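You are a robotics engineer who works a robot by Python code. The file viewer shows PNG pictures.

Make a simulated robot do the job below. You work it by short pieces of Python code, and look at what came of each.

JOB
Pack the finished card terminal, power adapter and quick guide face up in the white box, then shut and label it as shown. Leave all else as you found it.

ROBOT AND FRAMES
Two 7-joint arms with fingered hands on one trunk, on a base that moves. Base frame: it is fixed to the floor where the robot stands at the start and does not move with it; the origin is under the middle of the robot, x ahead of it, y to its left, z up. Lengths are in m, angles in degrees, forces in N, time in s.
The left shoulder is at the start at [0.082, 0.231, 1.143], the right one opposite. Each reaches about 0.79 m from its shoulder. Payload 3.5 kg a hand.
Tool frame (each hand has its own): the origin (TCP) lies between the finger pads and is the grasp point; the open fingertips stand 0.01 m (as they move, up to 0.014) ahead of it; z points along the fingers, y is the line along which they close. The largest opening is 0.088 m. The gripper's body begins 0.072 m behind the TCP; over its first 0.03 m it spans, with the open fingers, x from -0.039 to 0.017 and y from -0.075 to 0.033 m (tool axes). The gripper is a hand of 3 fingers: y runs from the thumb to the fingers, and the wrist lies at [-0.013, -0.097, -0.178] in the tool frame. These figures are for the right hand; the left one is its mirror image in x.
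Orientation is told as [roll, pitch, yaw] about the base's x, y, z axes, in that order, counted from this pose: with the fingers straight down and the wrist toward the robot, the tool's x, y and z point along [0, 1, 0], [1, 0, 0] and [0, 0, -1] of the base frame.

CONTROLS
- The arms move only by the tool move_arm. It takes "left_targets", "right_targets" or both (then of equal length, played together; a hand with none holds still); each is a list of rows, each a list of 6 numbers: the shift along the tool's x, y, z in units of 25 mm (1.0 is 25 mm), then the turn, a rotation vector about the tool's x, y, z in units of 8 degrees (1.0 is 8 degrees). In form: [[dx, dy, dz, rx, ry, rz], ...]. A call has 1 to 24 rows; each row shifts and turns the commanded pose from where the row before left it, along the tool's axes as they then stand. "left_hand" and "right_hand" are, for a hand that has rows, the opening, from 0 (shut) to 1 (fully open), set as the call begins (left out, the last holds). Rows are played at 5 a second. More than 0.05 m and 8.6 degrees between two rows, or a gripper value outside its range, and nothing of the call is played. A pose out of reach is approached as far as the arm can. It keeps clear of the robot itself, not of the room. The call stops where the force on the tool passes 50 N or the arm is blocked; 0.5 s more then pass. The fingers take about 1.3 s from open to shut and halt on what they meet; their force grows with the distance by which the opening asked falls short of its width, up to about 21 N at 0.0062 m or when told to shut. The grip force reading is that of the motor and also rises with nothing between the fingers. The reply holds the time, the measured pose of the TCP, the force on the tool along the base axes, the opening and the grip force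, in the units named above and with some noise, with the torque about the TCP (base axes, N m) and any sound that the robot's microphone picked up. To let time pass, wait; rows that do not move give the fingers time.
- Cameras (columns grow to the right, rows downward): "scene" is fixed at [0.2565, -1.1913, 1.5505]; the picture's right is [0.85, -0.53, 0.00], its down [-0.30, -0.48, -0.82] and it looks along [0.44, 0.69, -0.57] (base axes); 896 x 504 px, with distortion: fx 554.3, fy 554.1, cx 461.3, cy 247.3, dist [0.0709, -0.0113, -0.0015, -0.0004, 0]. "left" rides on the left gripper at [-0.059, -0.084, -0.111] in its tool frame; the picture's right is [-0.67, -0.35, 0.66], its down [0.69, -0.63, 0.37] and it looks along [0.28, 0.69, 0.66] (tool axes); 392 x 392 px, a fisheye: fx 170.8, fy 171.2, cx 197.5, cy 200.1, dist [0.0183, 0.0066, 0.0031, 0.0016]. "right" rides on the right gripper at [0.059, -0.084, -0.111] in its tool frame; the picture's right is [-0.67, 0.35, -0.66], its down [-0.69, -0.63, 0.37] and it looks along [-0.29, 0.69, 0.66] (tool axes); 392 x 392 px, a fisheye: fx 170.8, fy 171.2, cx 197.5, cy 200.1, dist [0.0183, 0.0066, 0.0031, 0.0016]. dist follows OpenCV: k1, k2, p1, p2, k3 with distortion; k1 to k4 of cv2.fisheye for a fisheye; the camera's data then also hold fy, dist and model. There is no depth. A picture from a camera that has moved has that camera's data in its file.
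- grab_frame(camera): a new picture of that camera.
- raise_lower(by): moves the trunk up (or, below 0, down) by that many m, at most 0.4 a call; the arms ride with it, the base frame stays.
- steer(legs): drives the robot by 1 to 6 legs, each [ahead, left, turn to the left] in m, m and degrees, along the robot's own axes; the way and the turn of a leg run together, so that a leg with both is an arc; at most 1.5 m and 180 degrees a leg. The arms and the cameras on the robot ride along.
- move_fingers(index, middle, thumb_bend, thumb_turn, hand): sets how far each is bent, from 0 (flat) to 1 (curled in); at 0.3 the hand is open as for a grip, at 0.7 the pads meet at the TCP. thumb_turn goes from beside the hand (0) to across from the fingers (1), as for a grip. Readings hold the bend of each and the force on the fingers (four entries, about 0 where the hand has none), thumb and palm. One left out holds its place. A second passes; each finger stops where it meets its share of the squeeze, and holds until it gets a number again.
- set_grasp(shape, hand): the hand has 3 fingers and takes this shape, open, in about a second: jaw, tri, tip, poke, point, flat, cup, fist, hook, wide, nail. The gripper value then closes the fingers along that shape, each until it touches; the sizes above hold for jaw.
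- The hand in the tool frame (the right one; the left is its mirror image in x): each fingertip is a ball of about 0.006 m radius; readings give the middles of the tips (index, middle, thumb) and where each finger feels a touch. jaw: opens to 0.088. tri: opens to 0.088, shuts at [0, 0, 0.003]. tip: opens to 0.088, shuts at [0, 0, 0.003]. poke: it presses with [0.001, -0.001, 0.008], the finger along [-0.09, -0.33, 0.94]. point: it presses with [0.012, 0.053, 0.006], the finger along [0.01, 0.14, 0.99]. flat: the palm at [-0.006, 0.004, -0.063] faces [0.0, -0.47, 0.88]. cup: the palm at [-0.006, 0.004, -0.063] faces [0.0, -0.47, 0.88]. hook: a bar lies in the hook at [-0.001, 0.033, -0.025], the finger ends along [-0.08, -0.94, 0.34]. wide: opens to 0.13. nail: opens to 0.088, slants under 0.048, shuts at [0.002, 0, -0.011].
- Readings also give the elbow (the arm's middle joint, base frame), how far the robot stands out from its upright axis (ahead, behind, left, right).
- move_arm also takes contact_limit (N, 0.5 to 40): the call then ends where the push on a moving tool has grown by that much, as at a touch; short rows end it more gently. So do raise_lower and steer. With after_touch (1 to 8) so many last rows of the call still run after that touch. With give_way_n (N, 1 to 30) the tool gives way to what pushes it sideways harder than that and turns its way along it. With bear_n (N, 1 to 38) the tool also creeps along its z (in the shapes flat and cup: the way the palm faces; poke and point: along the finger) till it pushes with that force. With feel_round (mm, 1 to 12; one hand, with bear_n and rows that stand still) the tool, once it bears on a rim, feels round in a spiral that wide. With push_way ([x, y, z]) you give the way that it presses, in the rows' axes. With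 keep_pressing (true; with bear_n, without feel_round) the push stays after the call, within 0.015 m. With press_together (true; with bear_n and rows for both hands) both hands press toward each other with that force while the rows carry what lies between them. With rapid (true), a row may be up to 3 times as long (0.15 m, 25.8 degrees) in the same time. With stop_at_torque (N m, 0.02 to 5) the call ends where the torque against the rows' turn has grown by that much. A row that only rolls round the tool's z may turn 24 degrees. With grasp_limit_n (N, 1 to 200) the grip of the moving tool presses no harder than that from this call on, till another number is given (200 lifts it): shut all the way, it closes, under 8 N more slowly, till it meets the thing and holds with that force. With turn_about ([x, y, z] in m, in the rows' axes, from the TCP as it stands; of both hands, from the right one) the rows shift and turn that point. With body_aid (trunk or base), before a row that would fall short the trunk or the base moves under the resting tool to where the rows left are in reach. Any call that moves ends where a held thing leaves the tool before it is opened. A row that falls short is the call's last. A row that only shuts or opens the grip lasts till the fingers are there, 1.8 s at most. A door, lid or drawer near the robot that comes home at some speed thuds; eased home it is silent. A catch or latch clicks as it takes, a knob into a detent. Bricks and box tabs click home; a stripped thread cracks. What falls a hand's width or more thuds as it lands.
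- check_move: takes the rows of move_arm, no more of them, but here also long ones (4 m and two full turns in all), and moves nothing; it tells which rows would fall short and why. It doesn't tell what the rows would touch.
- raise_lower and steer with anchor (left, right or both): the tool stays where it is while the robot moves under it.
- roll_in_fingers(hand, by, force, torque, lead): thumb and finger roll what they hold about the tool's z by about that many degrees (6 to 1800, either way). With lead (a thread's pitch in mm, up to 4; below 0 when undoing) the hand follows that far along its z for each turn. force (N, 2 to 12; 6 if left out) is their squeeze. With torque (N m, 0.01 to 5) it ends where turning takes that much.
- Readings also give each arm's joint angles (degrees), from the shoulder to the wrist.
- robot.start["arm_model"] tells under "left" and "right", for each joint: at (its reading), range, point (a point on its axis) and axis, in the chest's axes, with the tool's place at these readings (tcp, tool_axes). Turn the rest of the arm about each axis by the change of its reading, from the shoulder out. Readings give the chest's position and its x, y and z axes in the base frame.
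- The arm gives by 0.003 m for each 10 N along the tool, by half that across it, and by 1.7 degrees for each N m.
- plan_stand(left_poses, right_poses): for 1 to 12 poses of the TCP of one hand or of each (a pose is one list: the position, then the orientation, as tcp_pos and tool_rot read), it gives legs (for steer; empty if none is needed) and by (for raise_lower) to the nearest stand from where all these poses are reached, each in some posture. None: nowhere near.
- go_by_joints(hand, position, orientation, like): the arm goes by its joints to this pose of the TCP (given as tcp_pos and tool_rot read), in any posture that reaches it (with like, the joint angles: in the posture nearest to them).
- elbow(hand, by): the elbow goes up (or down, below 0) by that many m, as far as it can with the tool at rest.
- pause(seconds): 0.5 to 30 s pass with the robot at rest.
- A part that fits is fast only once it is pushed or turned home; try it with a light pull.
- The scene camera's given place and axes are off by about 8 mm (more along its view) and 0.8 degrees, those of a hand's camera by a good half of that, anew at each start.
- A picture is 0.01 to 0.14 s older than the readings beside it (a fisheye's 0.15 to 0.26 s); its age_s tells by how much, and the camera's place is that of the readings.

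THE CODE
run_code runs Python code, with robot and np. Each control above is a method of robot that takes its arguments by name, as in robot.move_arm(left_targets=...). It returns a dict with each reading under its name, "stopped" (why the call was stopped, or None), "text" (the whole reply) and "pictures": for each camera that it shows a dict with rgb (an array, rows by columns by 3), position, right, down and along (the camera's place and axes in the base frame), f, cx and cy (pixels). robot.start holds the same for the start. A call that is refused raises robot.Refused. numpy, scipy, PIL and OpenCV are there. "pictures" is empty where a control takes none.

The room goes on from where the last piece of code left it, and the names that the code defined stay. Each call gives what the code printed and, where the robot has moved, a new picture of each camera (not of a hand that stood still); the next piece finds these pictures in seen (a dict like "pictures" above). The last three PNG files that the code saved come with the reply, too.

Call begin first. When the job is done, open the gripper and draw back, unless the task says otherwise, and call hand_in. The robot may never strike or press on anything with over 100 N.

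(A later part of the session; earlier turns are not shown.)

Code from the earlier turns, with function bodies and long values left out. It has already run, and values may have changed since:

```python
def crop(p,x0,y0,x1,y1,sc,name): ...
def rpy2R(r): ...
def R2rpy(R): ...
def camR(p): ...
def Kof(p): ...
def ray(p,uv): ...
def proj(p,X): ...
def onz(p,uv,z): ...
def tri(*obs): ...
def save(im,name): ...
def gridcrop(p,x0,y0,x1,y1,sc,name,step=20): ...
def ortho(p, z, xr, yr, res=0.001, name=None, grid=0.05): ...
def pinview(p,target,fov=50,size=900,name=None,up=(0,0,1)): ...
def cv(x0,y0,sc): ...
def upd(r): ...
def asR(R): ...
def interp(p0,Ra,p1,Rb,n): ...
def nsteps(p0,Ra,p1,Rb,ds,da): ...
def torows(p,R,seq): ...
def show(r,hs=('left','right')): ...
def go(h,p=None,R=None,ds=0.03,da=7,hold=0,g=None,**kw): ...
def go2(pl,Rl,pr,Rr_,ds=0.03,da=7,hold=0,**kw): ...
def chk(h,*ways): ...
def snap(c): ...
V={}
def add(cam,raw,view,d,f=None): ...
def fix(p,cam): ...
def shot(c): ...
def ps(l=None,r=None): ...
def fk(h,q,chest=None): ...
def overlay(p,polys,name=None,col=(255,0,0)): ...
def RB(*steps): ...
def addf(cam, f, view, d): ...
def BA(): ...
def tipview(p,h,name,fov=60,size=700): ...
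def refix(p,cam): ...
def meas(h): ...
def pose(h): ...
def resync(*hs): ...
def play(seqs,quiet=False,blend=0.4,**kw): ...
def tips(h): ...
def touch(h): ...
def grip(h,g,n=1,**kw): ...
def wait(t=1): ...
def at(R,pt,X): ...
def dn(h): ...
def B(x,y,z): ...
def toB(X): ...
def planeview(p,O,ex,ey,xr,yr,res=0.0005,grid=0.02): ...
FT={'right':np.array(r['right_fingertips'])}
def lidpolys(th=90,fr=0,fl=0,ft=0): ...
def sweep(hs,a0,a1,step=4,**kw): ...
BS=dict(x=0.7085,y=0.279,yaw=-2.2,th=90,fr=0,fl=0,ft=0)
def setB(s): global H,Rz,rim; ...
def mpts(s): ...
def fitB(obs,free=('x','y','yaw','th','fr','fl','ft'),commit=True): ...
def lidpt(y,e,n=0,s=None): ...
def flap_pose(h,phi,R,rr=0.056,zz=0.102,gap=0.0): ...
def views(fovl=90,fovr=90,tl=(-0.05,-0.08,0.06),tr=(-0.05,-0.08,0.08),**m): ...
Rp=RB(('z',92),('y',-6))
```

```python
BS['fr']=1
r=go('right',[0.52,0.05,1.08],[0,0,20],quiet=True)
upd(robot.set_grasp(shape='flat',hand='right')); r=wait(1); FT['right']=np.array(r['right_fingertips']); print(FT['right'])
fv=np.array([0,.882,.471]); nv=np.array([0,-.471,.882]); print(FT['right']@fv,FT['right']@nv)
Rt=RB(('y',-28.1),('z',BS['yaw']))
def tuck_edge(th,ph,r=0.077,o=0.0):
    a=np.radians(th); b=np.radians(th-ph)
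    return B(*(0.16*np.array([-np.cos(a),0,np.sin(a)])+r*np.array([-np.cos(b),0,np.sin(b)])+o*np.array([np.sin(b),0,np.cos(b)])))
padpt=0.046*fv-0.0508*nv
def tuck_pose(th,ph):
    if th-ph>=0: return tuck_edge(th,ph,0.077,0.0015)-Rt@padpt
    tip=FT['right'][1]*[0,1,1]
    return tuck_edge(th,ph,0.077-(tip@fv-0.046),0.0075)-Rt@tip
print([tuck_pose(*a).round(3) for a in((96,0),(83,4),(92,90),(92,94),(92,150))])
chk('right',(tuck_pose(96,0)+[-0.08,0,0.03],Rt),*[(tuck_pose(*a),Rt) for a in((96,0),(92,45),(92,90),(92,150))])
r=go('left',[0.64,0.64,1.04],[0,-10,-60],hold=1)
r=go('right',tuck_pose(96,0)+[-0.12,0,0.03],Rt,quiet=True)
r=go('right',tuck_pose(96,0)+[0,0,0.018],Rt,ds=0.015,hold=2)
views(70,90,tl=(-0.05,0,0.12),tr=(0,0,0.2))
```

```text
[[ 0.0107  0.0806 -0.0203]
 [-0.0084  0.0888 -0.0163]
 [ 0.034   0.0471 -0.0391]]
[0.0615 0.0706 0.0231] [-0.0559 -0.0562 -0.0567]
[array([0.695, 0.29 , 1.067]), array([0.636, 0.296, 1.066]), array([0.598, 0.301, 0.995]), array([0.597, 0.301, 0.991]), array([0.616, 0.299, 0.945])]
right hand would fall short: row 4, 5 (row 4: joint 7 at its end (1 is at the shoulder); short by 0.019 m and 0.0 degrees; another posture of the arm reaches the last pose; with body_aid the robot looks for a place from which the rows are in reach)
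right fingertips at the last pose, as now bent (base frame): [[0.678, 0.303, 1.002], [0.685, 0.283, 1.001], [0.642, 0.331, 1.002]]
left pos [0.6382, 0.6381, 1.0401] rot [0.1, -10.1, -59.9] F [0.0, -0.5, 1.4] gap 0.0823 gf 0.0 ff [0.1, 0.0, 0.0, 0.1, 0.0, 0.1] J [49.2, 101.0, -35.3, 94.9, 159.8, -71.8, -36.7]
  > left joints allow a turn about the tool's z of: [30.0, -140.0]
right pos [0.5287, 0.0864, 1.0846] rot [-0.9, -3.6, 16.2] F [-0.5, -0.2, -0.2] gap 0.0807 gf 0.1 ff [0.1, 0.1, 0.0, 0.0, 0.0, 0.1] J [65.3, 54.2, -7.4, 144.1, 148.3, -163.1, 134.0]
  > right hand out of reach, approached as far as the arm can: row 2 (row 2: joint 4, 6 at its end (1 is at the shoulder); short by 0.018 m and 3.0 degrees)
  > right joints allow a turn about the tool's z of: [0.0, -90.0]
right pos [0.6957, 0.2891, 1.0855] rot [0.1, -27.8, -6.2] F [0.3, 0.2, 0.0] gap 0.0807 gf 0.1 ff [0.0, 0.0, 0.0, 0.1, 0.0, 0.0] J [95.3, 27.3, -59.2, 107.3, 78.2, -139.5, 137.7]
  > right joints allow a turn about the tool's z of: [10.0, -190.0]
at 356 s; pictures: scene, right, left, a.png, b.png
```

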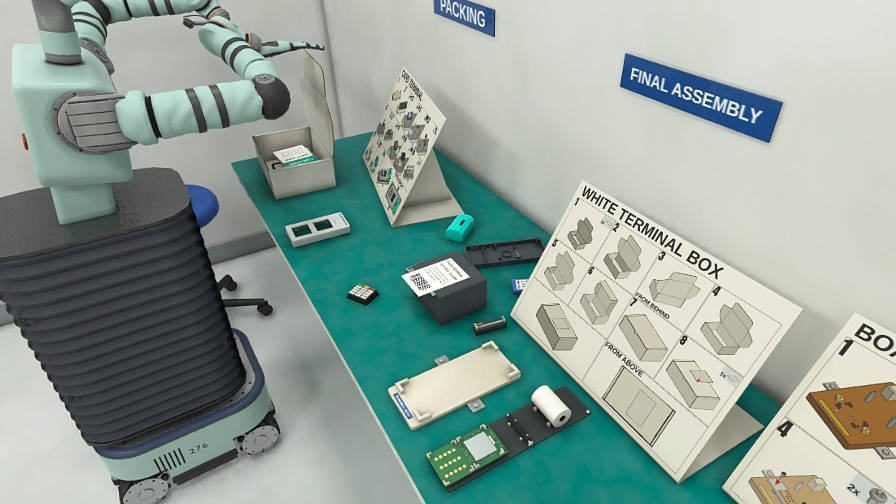

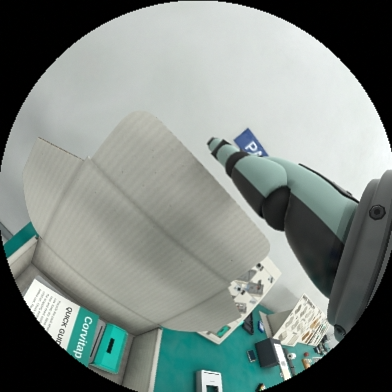

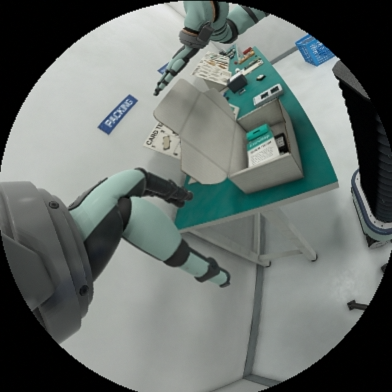

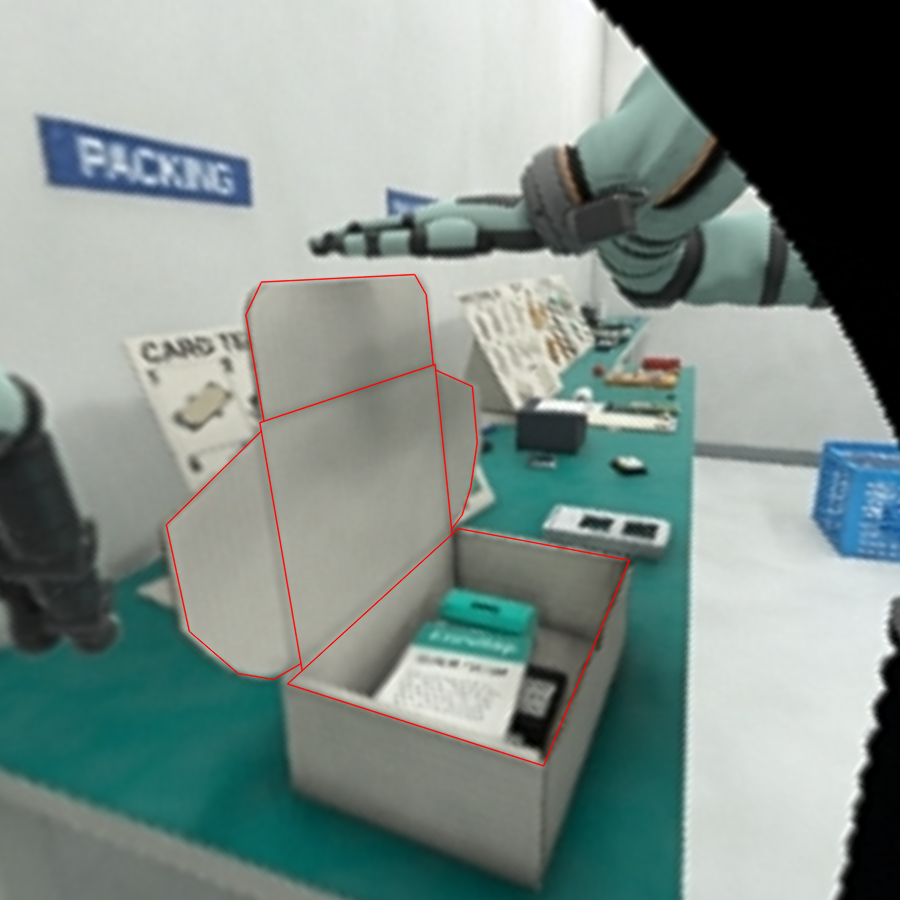

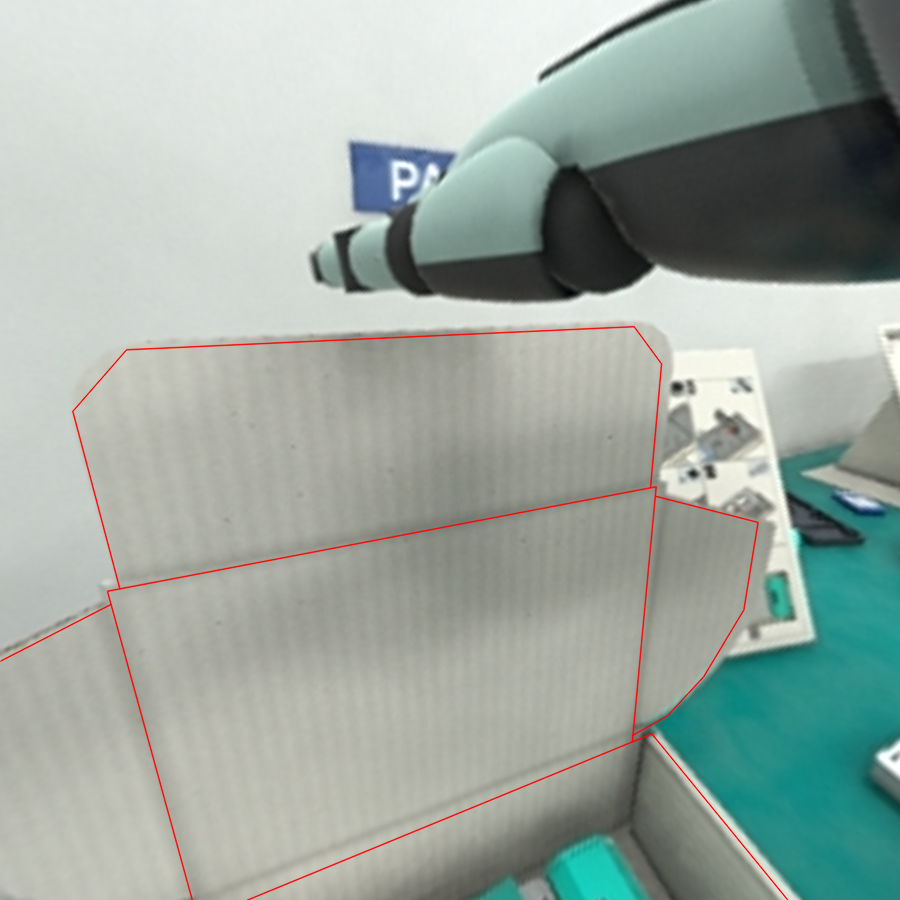

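```python
_play=play
class Short(Exception): pass
def play(seqs,ok=False,**kw):
    r=_play(seqs,**kw)
    if r['bad'] and not ok and not (r['stopped'] and 'contact_limit' in kw): raise Short(r['stopped'] or 'out of reach')
    return r
r=upd(robot.steer(legs=[[-0.10,0,0]])); resync(); print(r['robot x, y, heading'],r['stopped'])
seq=[(96,0),(83,4),(88,20),(92,45),(92,70),(92,90),(92,120),(92,150)]
chk('right',(tuck_pose(96,0)+[0,0,0.018],Rt),*[(tuck_pose(*a),Rt) for a in seq])
```

```text
[0.0523, 0.2661, -0.5] None
every row is in reach
right fingertips at the last pose, as now bent (base frame): [[0.678, 0.301, 1.002], [0.685, 0.281, 1.002], [0.643, 0.329, 1.002]]
at 358 s; pictures: scene, right, left
```

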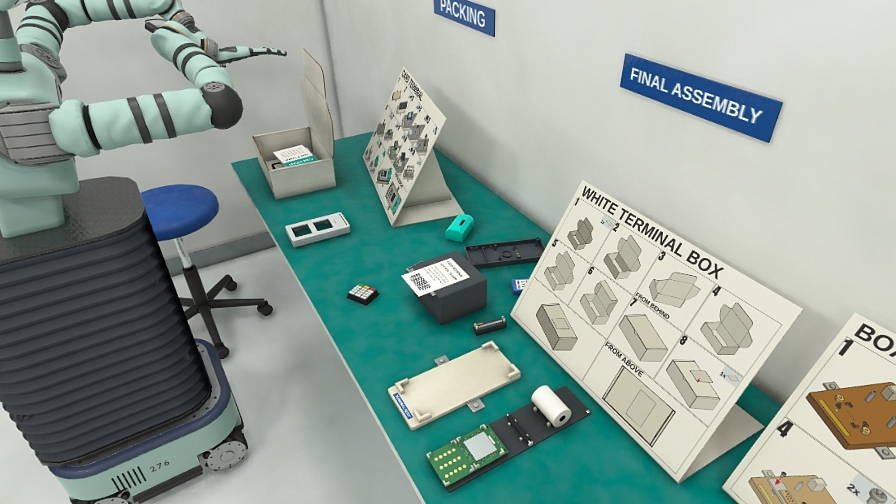

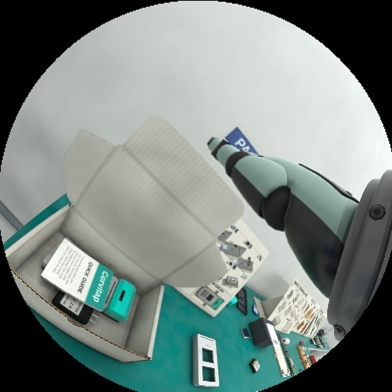

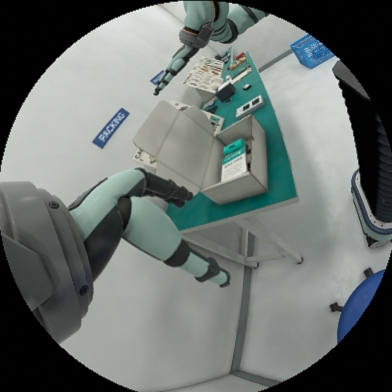

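```python
r=go('left',[0.62,0.62,1.02],[0,-10,-62],hold=1,quiet=True)
r=go('right',tuck_pose(96,0)+[0,0,0.015],Rt,ds=0.015,hold=1,quiet=True)
r=go('right',tuck_pose(96,0)+[0,0,-0.008],Rt,ds=0.0015,contact_limit=2.5); print(touch('right'), meas('right')[0]-tuck_pose(96,0))
dz=meas('right')[0][2]-tuck_pose(96,0)[2]
r=go('right',tuck_pose(83,4)+[0,0,dz],Rt,ds=0.003,hold=3,bear_n=3); print(touch('right'),r.get('right_mean force'), meas('right')[0]-tuck_pose(83,4))
views(70,90,tl=(-0.05,0,0.12),tr=(0,0,0.2),th=83,ft=4)
```

```text
right pos [0.6937, 0.2896, 1.0623] rot [0.2, -28.5, -6.2] F [0.7, -0.5, 1.7] gap 0.0002 gf 0.0 ff [2.6, 0.1, 0.0, 0.1, 0.0, 0.0] J [95.5, 26.0, -62.8, 86.6, 57.1, -108.5, 114.2]
STOPPED: stopped in row 16 (right hand): the force on the tool changed by as much as was asked; the commanded pose now lies on the row's line, as far along as the tool got
  > right joints allow a turn about the tool's z of: [70.0, -130.0]
  > stopped in row 16 (right hand): the force on the tool changed by as much as was asked; the commanded pose now lies on the row's line, as far along as the tool got
[array([0.7366, 0.2951, 1.1203]), None, None] [-0.0009 -0.0003 -0.0045]
right pos [0.6365, 0.2961, 1.0639] rot [-0.4, -27.7, -6.6] F [0.9, -0.9, -0.1] gap 0.0808 gf 0.1 ff [0.4, 0.0, 0.0, 0.0, 0.0, 0.0] J [93.2, 25.0, -59.6, 98.3, 66.0, -127.4, 126.1]
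  > right joints allow a turn about the tool's z of: [30.0, -180.0]
[array([0.6949, 0.2995, 1.1188]), None, None] [0.21, 0.38, 2.35] [ 0.0005 -0.0003 -0.002 ]
at 371 s; pictures: scene, right, left, a.png, b.png
```

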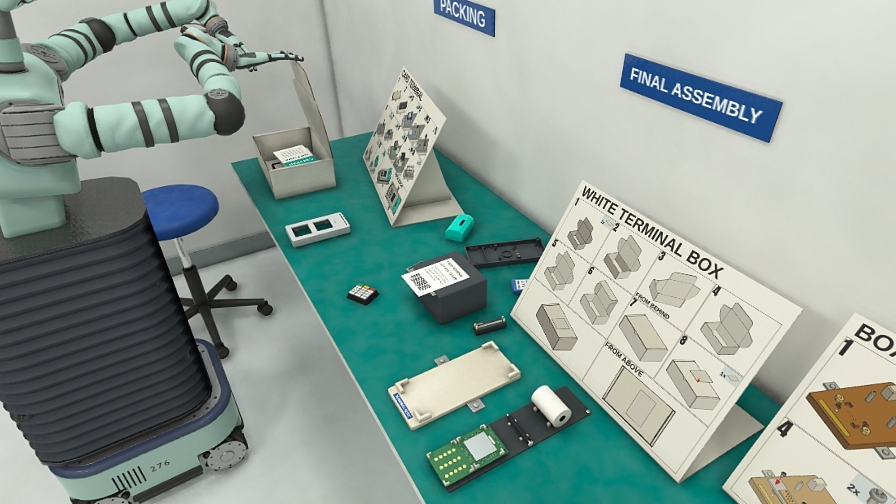

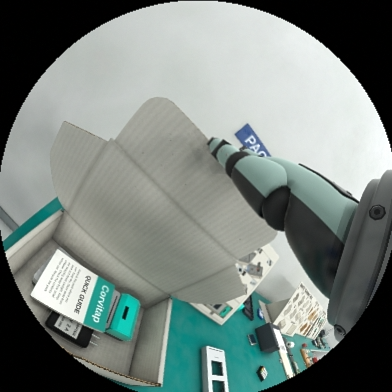

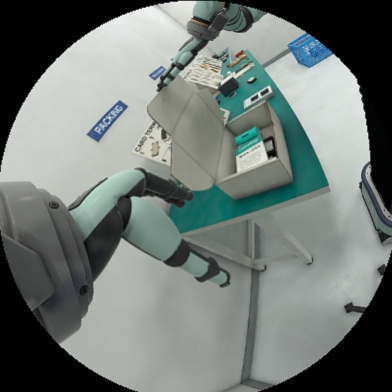

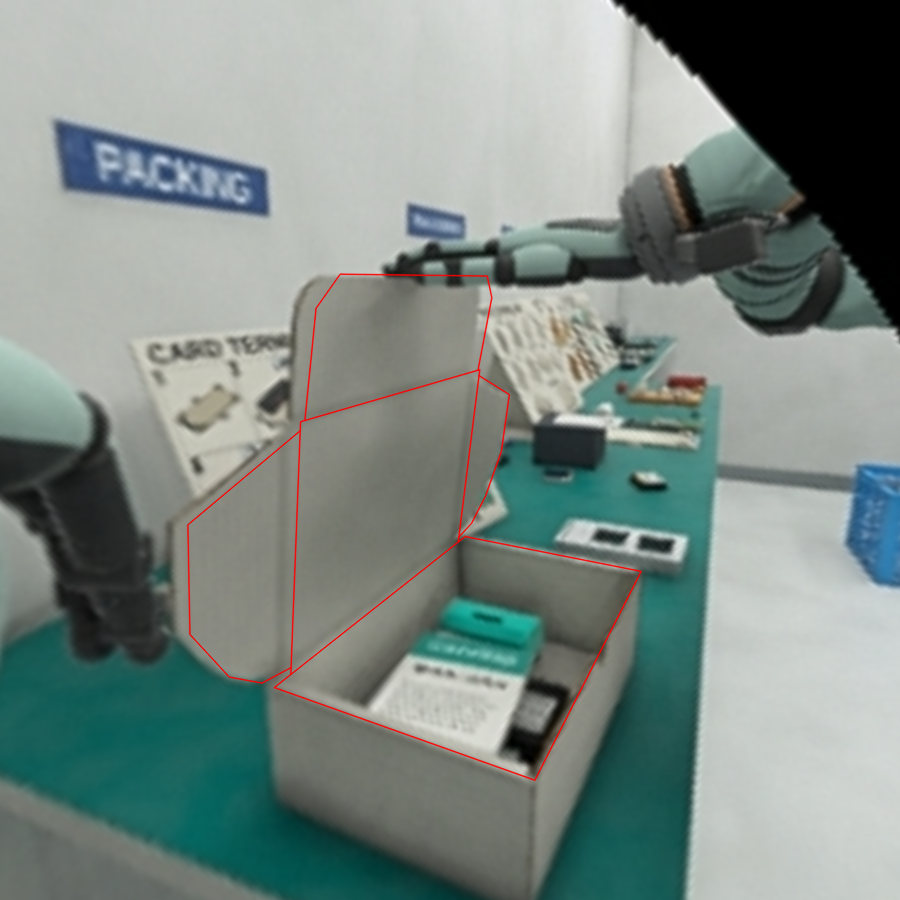

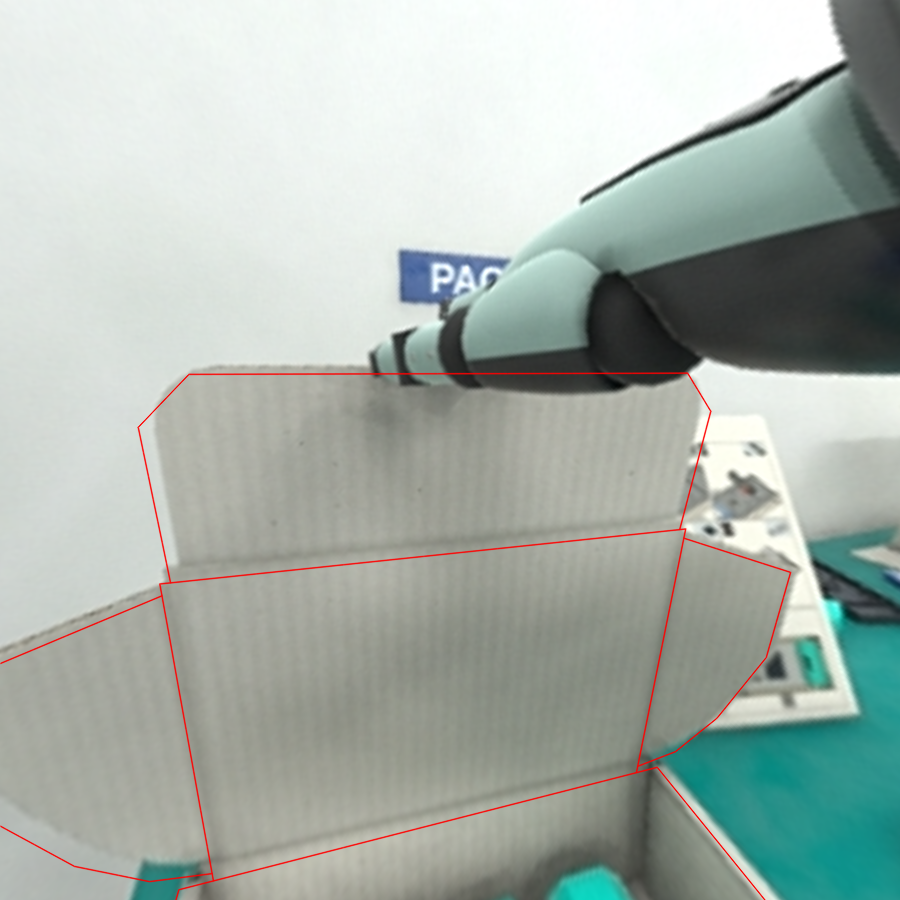

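```python
r=go('right',tuck_pose(93,0)+[-0.008,0,-0.001],Rt,ds=0.005,quiet=True)
r=go('right',tuck_pose(96,0)+[0,0,0.008],Rt,ds=0.004,quiet=True)
FE=0.038; padpt=FE*fv-0.053*nv
def tuck_pose(th,ph):
    if th-ph>=0: return tuck_edge(th,ph,0.077,0.0015)-Rt@padpt
    tip=FT['right'][1]*[0,1,1]
    return tuck_edge(th,ph,0.077-(tip@fv-FE),0.0075)-Rt@(tip+0.0015*nv)
r=go('right',tuck_pose(95,0)+[0,0,0.008],Rt,ds=0.004,hold=1,quiet=True)
r=go('right',tuck_pose(95,0)+[0,0,-0.008],Rt,ds=0.0012,contact_limit=4); print(touch('right'), meas('right')[0]-tuck_pose(95,0))
dz=min(meas('right')[0][2]-tuck_pose(95,0)[2],0)-0.0012
def tuckpath(pts,n,off=(0,0,0),hold=3,**kw):
    pts=np.array(pts,float); sq=[]
    for a,b in zip(pts[:-1],pts[1:]): sq+=[(tuck_pose(*(a+(b-a)*i/n))+off,Rt) for i in range(1,n+1)]
    return play({'right':sq+[sq[-1]]*hold},**kw)
r=tuckpath([(95,0),(90,2),(86,6)],6,off=[0,0,dz],contact_limit=20); print(touch('right'),r.get('right_mean force'),tuck_edge(86,6))
views(70,90,tl=(-0.05,0,0.12),tr=(0,0,0.2),th=86,ft=6)
```

```text
right pos [0.6988, 0.29, 1.0621] rot [0.2, -28.6, -6.2] F [0.0, -0.4, 4.0] gap 0.0 gf 0.0 ff [4.2, 0.0, 0.0, 0.0, 0.2, 0.0] J [94.3, 25.1, -61.1, 85.6, 55.2, -108.2, 112.5]
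STOPPED: stopped in row 13 (right hand): the force on the tool changed by as much as was asked; the commanded pose now lies on the row's line, as far along as the tool got
  > right joints allow a turn about the tool's z of: [70.0, -130.0]
  > stopped in row 13 (right hand): the force on the tool changed by as much as was asked; the commanded pose now lies on the row's line, as far along as the tool got
[array([0.7335, 0.2968, 1.1219]), None, None] [ 0.0003  0.0006 -0.0029]
right pos [0.6521, 0.2946, 1.0591] rot [0.1, -27.6, -6.7] F [1.1, -0.2, 2.1] gap 0.0 gf 0.1 ff [2.5, 0.0, 0.0, 0.0, 0.0, 0.0] J [91.7, 24.4, -58.4, 95.2, 61.5, -122.8, 121.4]
  > right joints allow a turn about the tool's z of: [30.0, -160.0]
[array([0.6885, 0.2998, 1.1176]), None, None] [0.11, 0.07, 2.57] [0.6899 0.2904 1.1174]
at 382 s; pictures: scene, right, a.png, b.png
```

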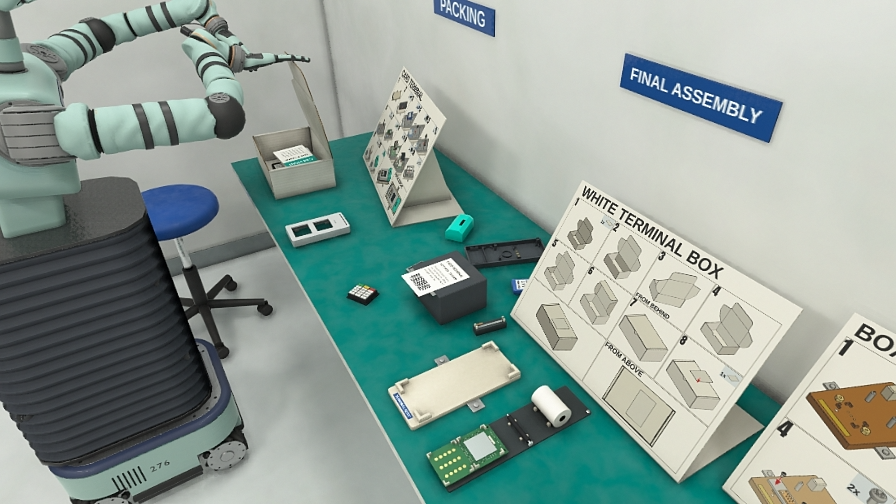

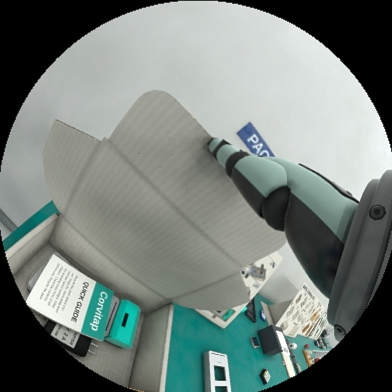

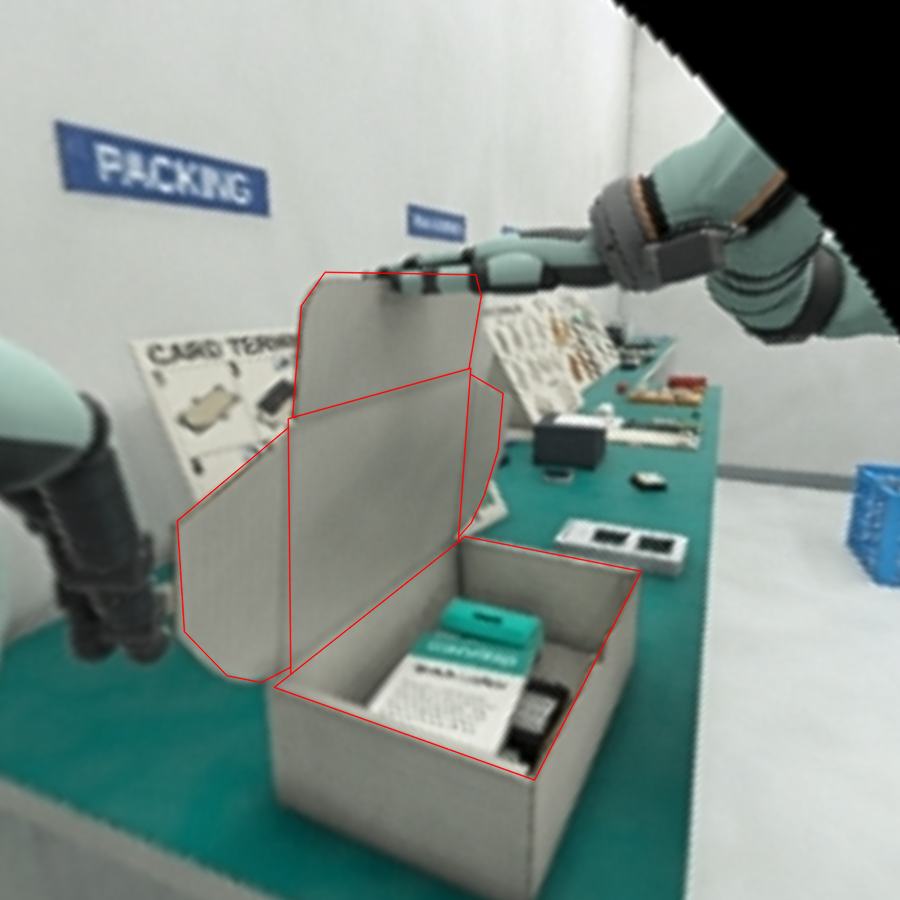

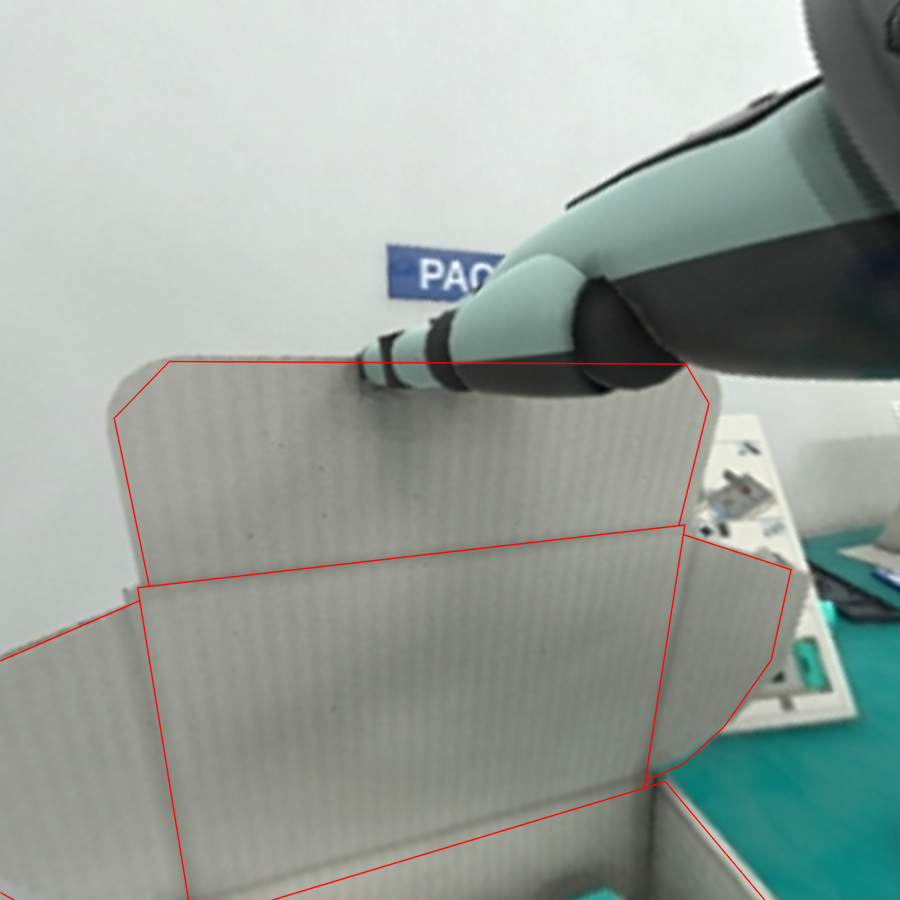

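```python
for a,b in(((86,6),(88,20)),((88,20),(90,35)),((90,35),(90,50))):
    r=tuckpath([a,b],7,off=[0,0,dz],contact_limit=20,quiet=True); print(b,touch('right'),r.get('right_mean force'),tuck_edge(*b),r['right_finger forces'])
    if r['bad']: break
views(70,90,tl=(-0.05,0,0.12),tr=(0,0,0.17),th=90,ft=50)
```

```text
(88, 20) [array([0.6765, 0.3012, 1.1174]), None, None] [0.37, 0.55, 3.84] [0.68   0.2915 1.1133] [3.3, 0.0, 0.0, 0.0, 0.1, 0.0]
(90, 35) [array([0.6621, 0.3033, 1.1135]), array([0.6606, 0.2839, 1.113 ]), array([0.6621, 0.3277, 1.1117])] [-1.38, 0.47, 9.61] [0.6703 0.2926 1.1051] [8.3, 3.4, 0.1, 0.1, 1.1, 0.0]
(90, 50) [array([0.6496, 0.3029, 1.0938]), array([0.6477, 0.2853, 1.0938]), array([0.6507, 0.3287, 1.091 ])] [-0.88, 0.26, 4.22] [0.6556 0.2942 1.0915] [2.2, 0.9, 0.0, 0.0, 0.9, 0.0]
at 389 s; pictures: scene, right, a.png, b.png
```

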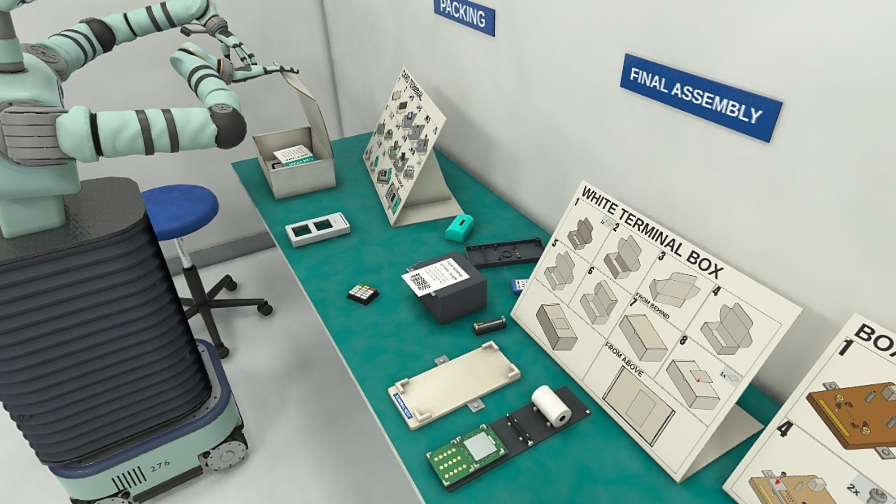

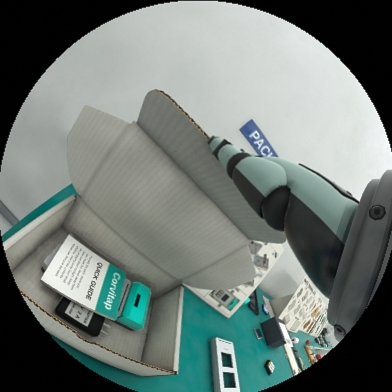

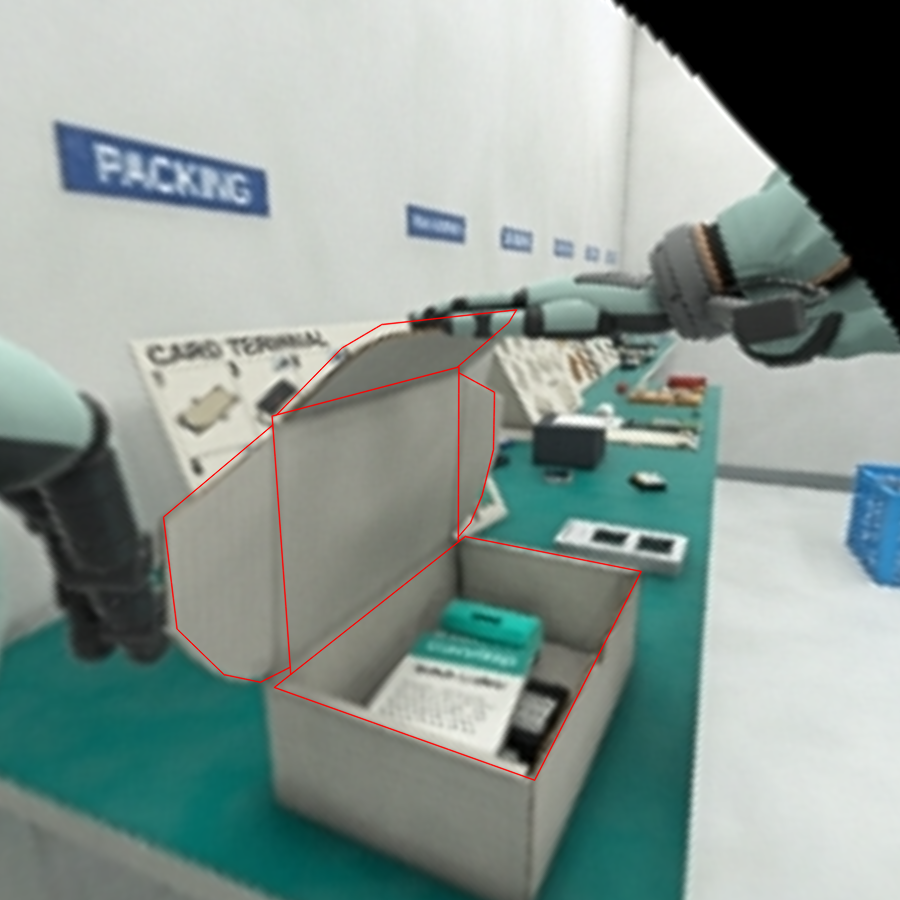

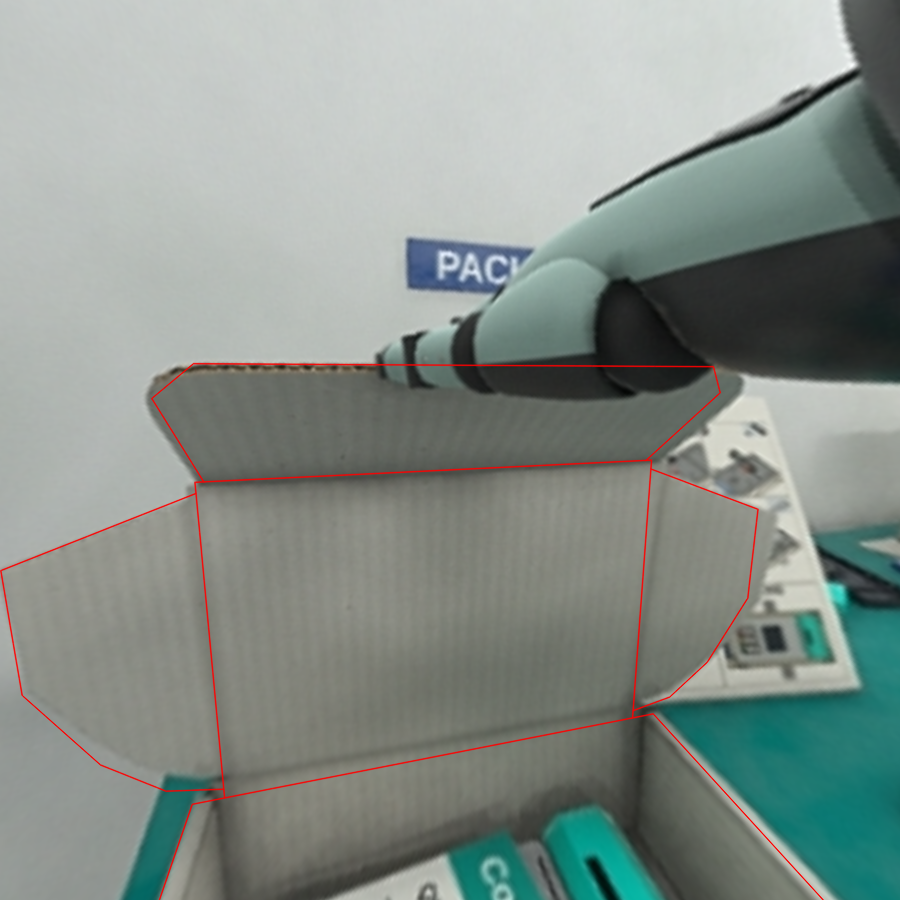

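```python
for a,b in(((90,50),(90,70)),((90,70),(90,90)),((90,90),(90,112)),((90,112),(90,135))):
    r=tuckpath([a,b],8,off=[0,0,dz*0.5],contact_limit=15,quiet=True); print(b,touch('right'),r.get('right_mean force'),tuck_edge(*b),r['right_finger forces'])
    if r['bad']: break
views(70,90,tl=(-0.05,0,0.12),tr=(0,0,0.12),th=90,ft=135)
```

```text
(90, 70) [array([0.6376, 0.3062, 1.0729]), None, array([0.6397, 0.3311, 1.0702])] [-1.35, -0.9, 4.37] [0.6423 0.2957 1.0683] [3.3, 0.2, 0.0, 0.2, 1.1, 0.0]
(90, 90) [array([0.6615, 0.304 , 1.0402]), array([0.6705, 0.2832, 1.0415]), None] [-1.08, 0.63, 5.12] [0.6377 0.2962 1.042 ] [2.1, 2.4, 0.0, 0.1, 0.1, 0.0]
(90, 112) [array([0.6637, 0.3031, 1.0287]), array([0.6715, 0.2846, 1.0322]), None] [-1.56, 0.08, 5.91] [0.6433 0.2956 1.0132] [0.8, 5.0, 0.0, 0.0, 0.1, 0.1]
(90, 135) [None, array([0.6768, 0.2829, 1.0102]), None] [-1.49, 0.79, 6.57] [0.6601 0.2937 0.9876] [0.0, 5.2, 0.1, 0.1, 0.0, 0.1]
at 400 s; pictures: scene, right, a.png, b.png
```

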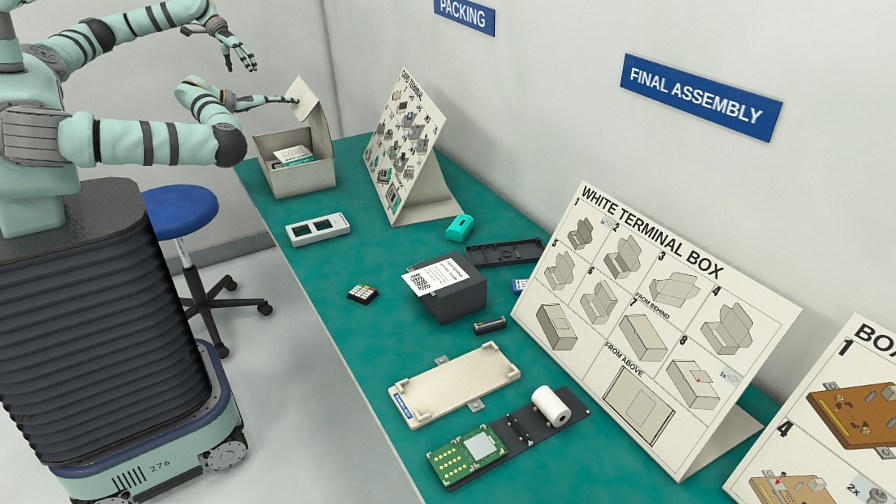

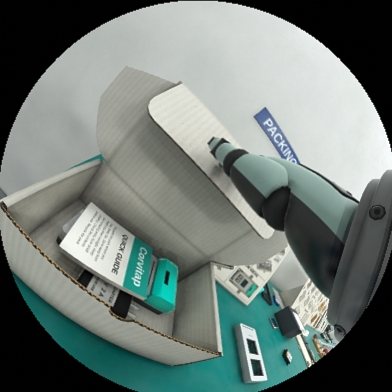

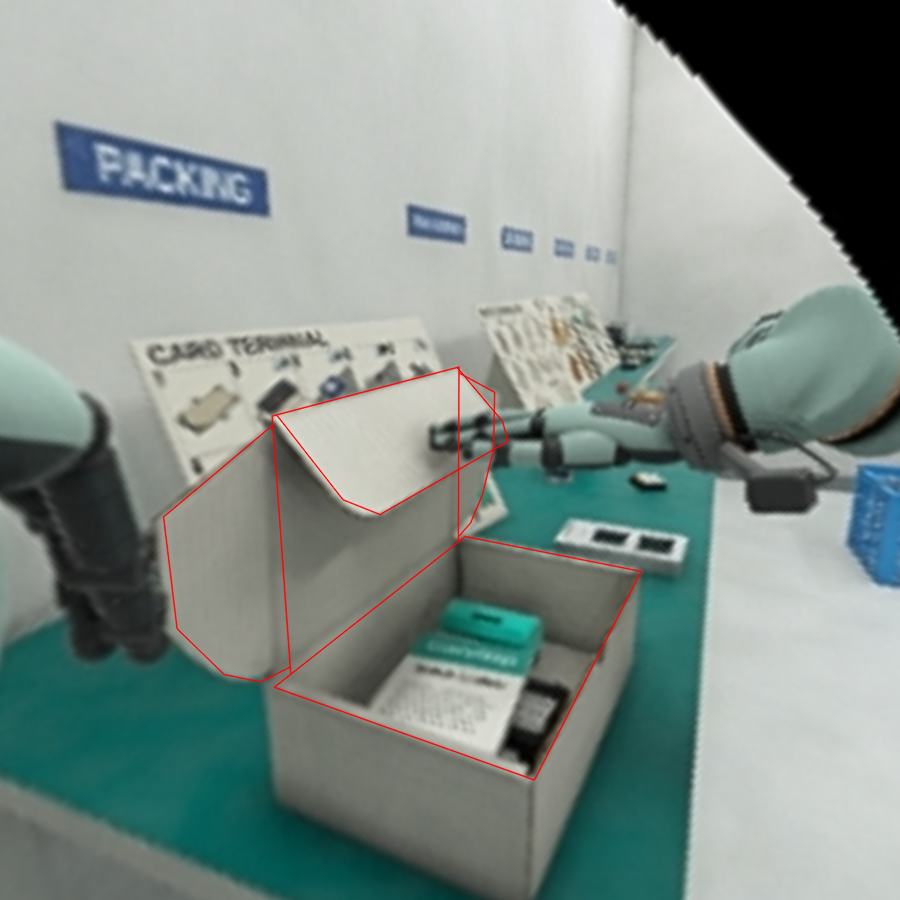

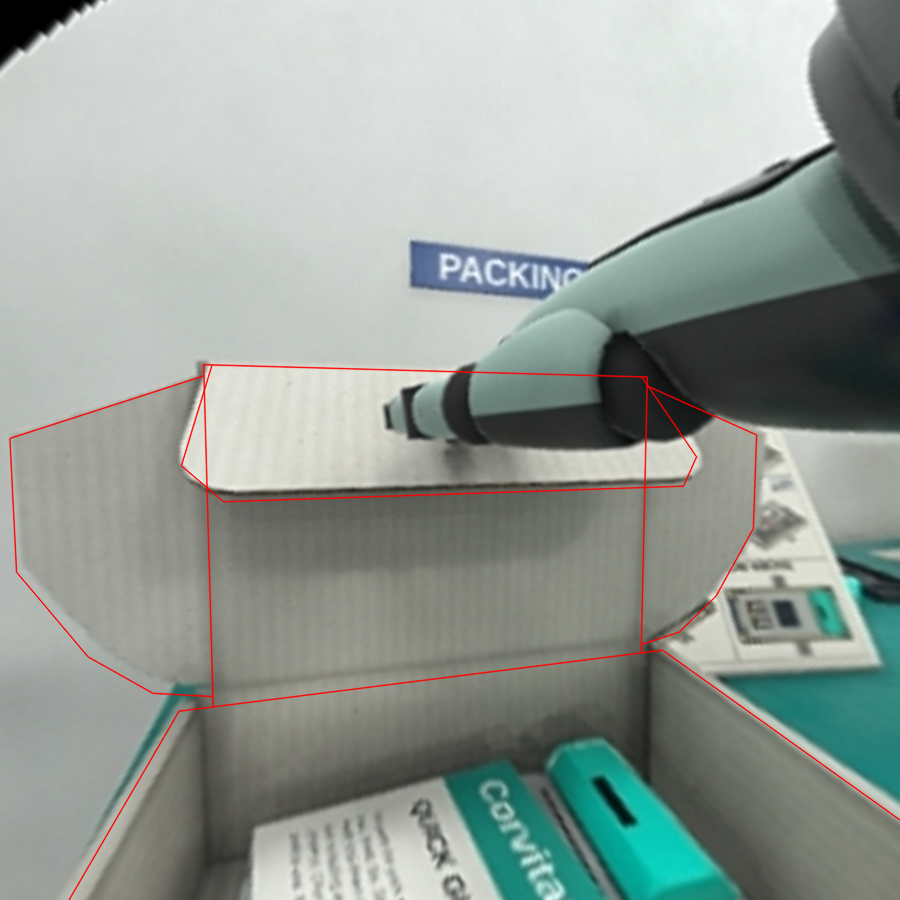

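```python
for a,b in(((90,135),(91,120)),((91,120),(93,108)),((93,108),(93,96))):
    r=tuckpath([a,b],5,off=[0,0,dz*0.5],quiet=True); print(b,touch('right'),r.get('right_mean force'),r['right_finger forces'])
r=go('right',pose('right')[0]+[-0.02,0,0.035],Rt,ds=0.008,hold=2); r=wait(3)
views(70,90,tl=(-0.05,0,0.12),tr=(0,0,0.12),th=93,ft=105)
```

```text
(91, 120) [None, array([0.676 , 0.281 , 1.0197]), None] [-0.41, 0.34, 2.48] [0.0, 2.3, 0.0, 0.1, 0.0, 0.0]
(93, 108) [None, array([0.6787, 0.283 , 1.0303]), None] [-0.35, 0.03, 1.67] [0.0, 1.1, 0.1, 0.0, 0.0, 0.0]
(93, 96) [None, array([0.6794, 0.2823, 1.0397]), None] [-0.38, 0.13, 0.46] [0.1, 0.5, 0.0, 0.0, 0.1, 0.0]
right pos [0.5888, 0.298, 1.0268] rot [0.1, -28.1, -6.5] F [0.7, -0.3, 0.0] gap 0.0 gf 0.2 ff [0.0, 0.1, 0.0, 0.1, 0.1, 0.0] J [85.1, 21.9, -59.2, 108.2, 67.6, -142.1, 137.4]
  > right joints allow a turn about the tool's z of: [10.0, -330.0]
at 411 s; pictures: scene, right, a.png, b.png
```

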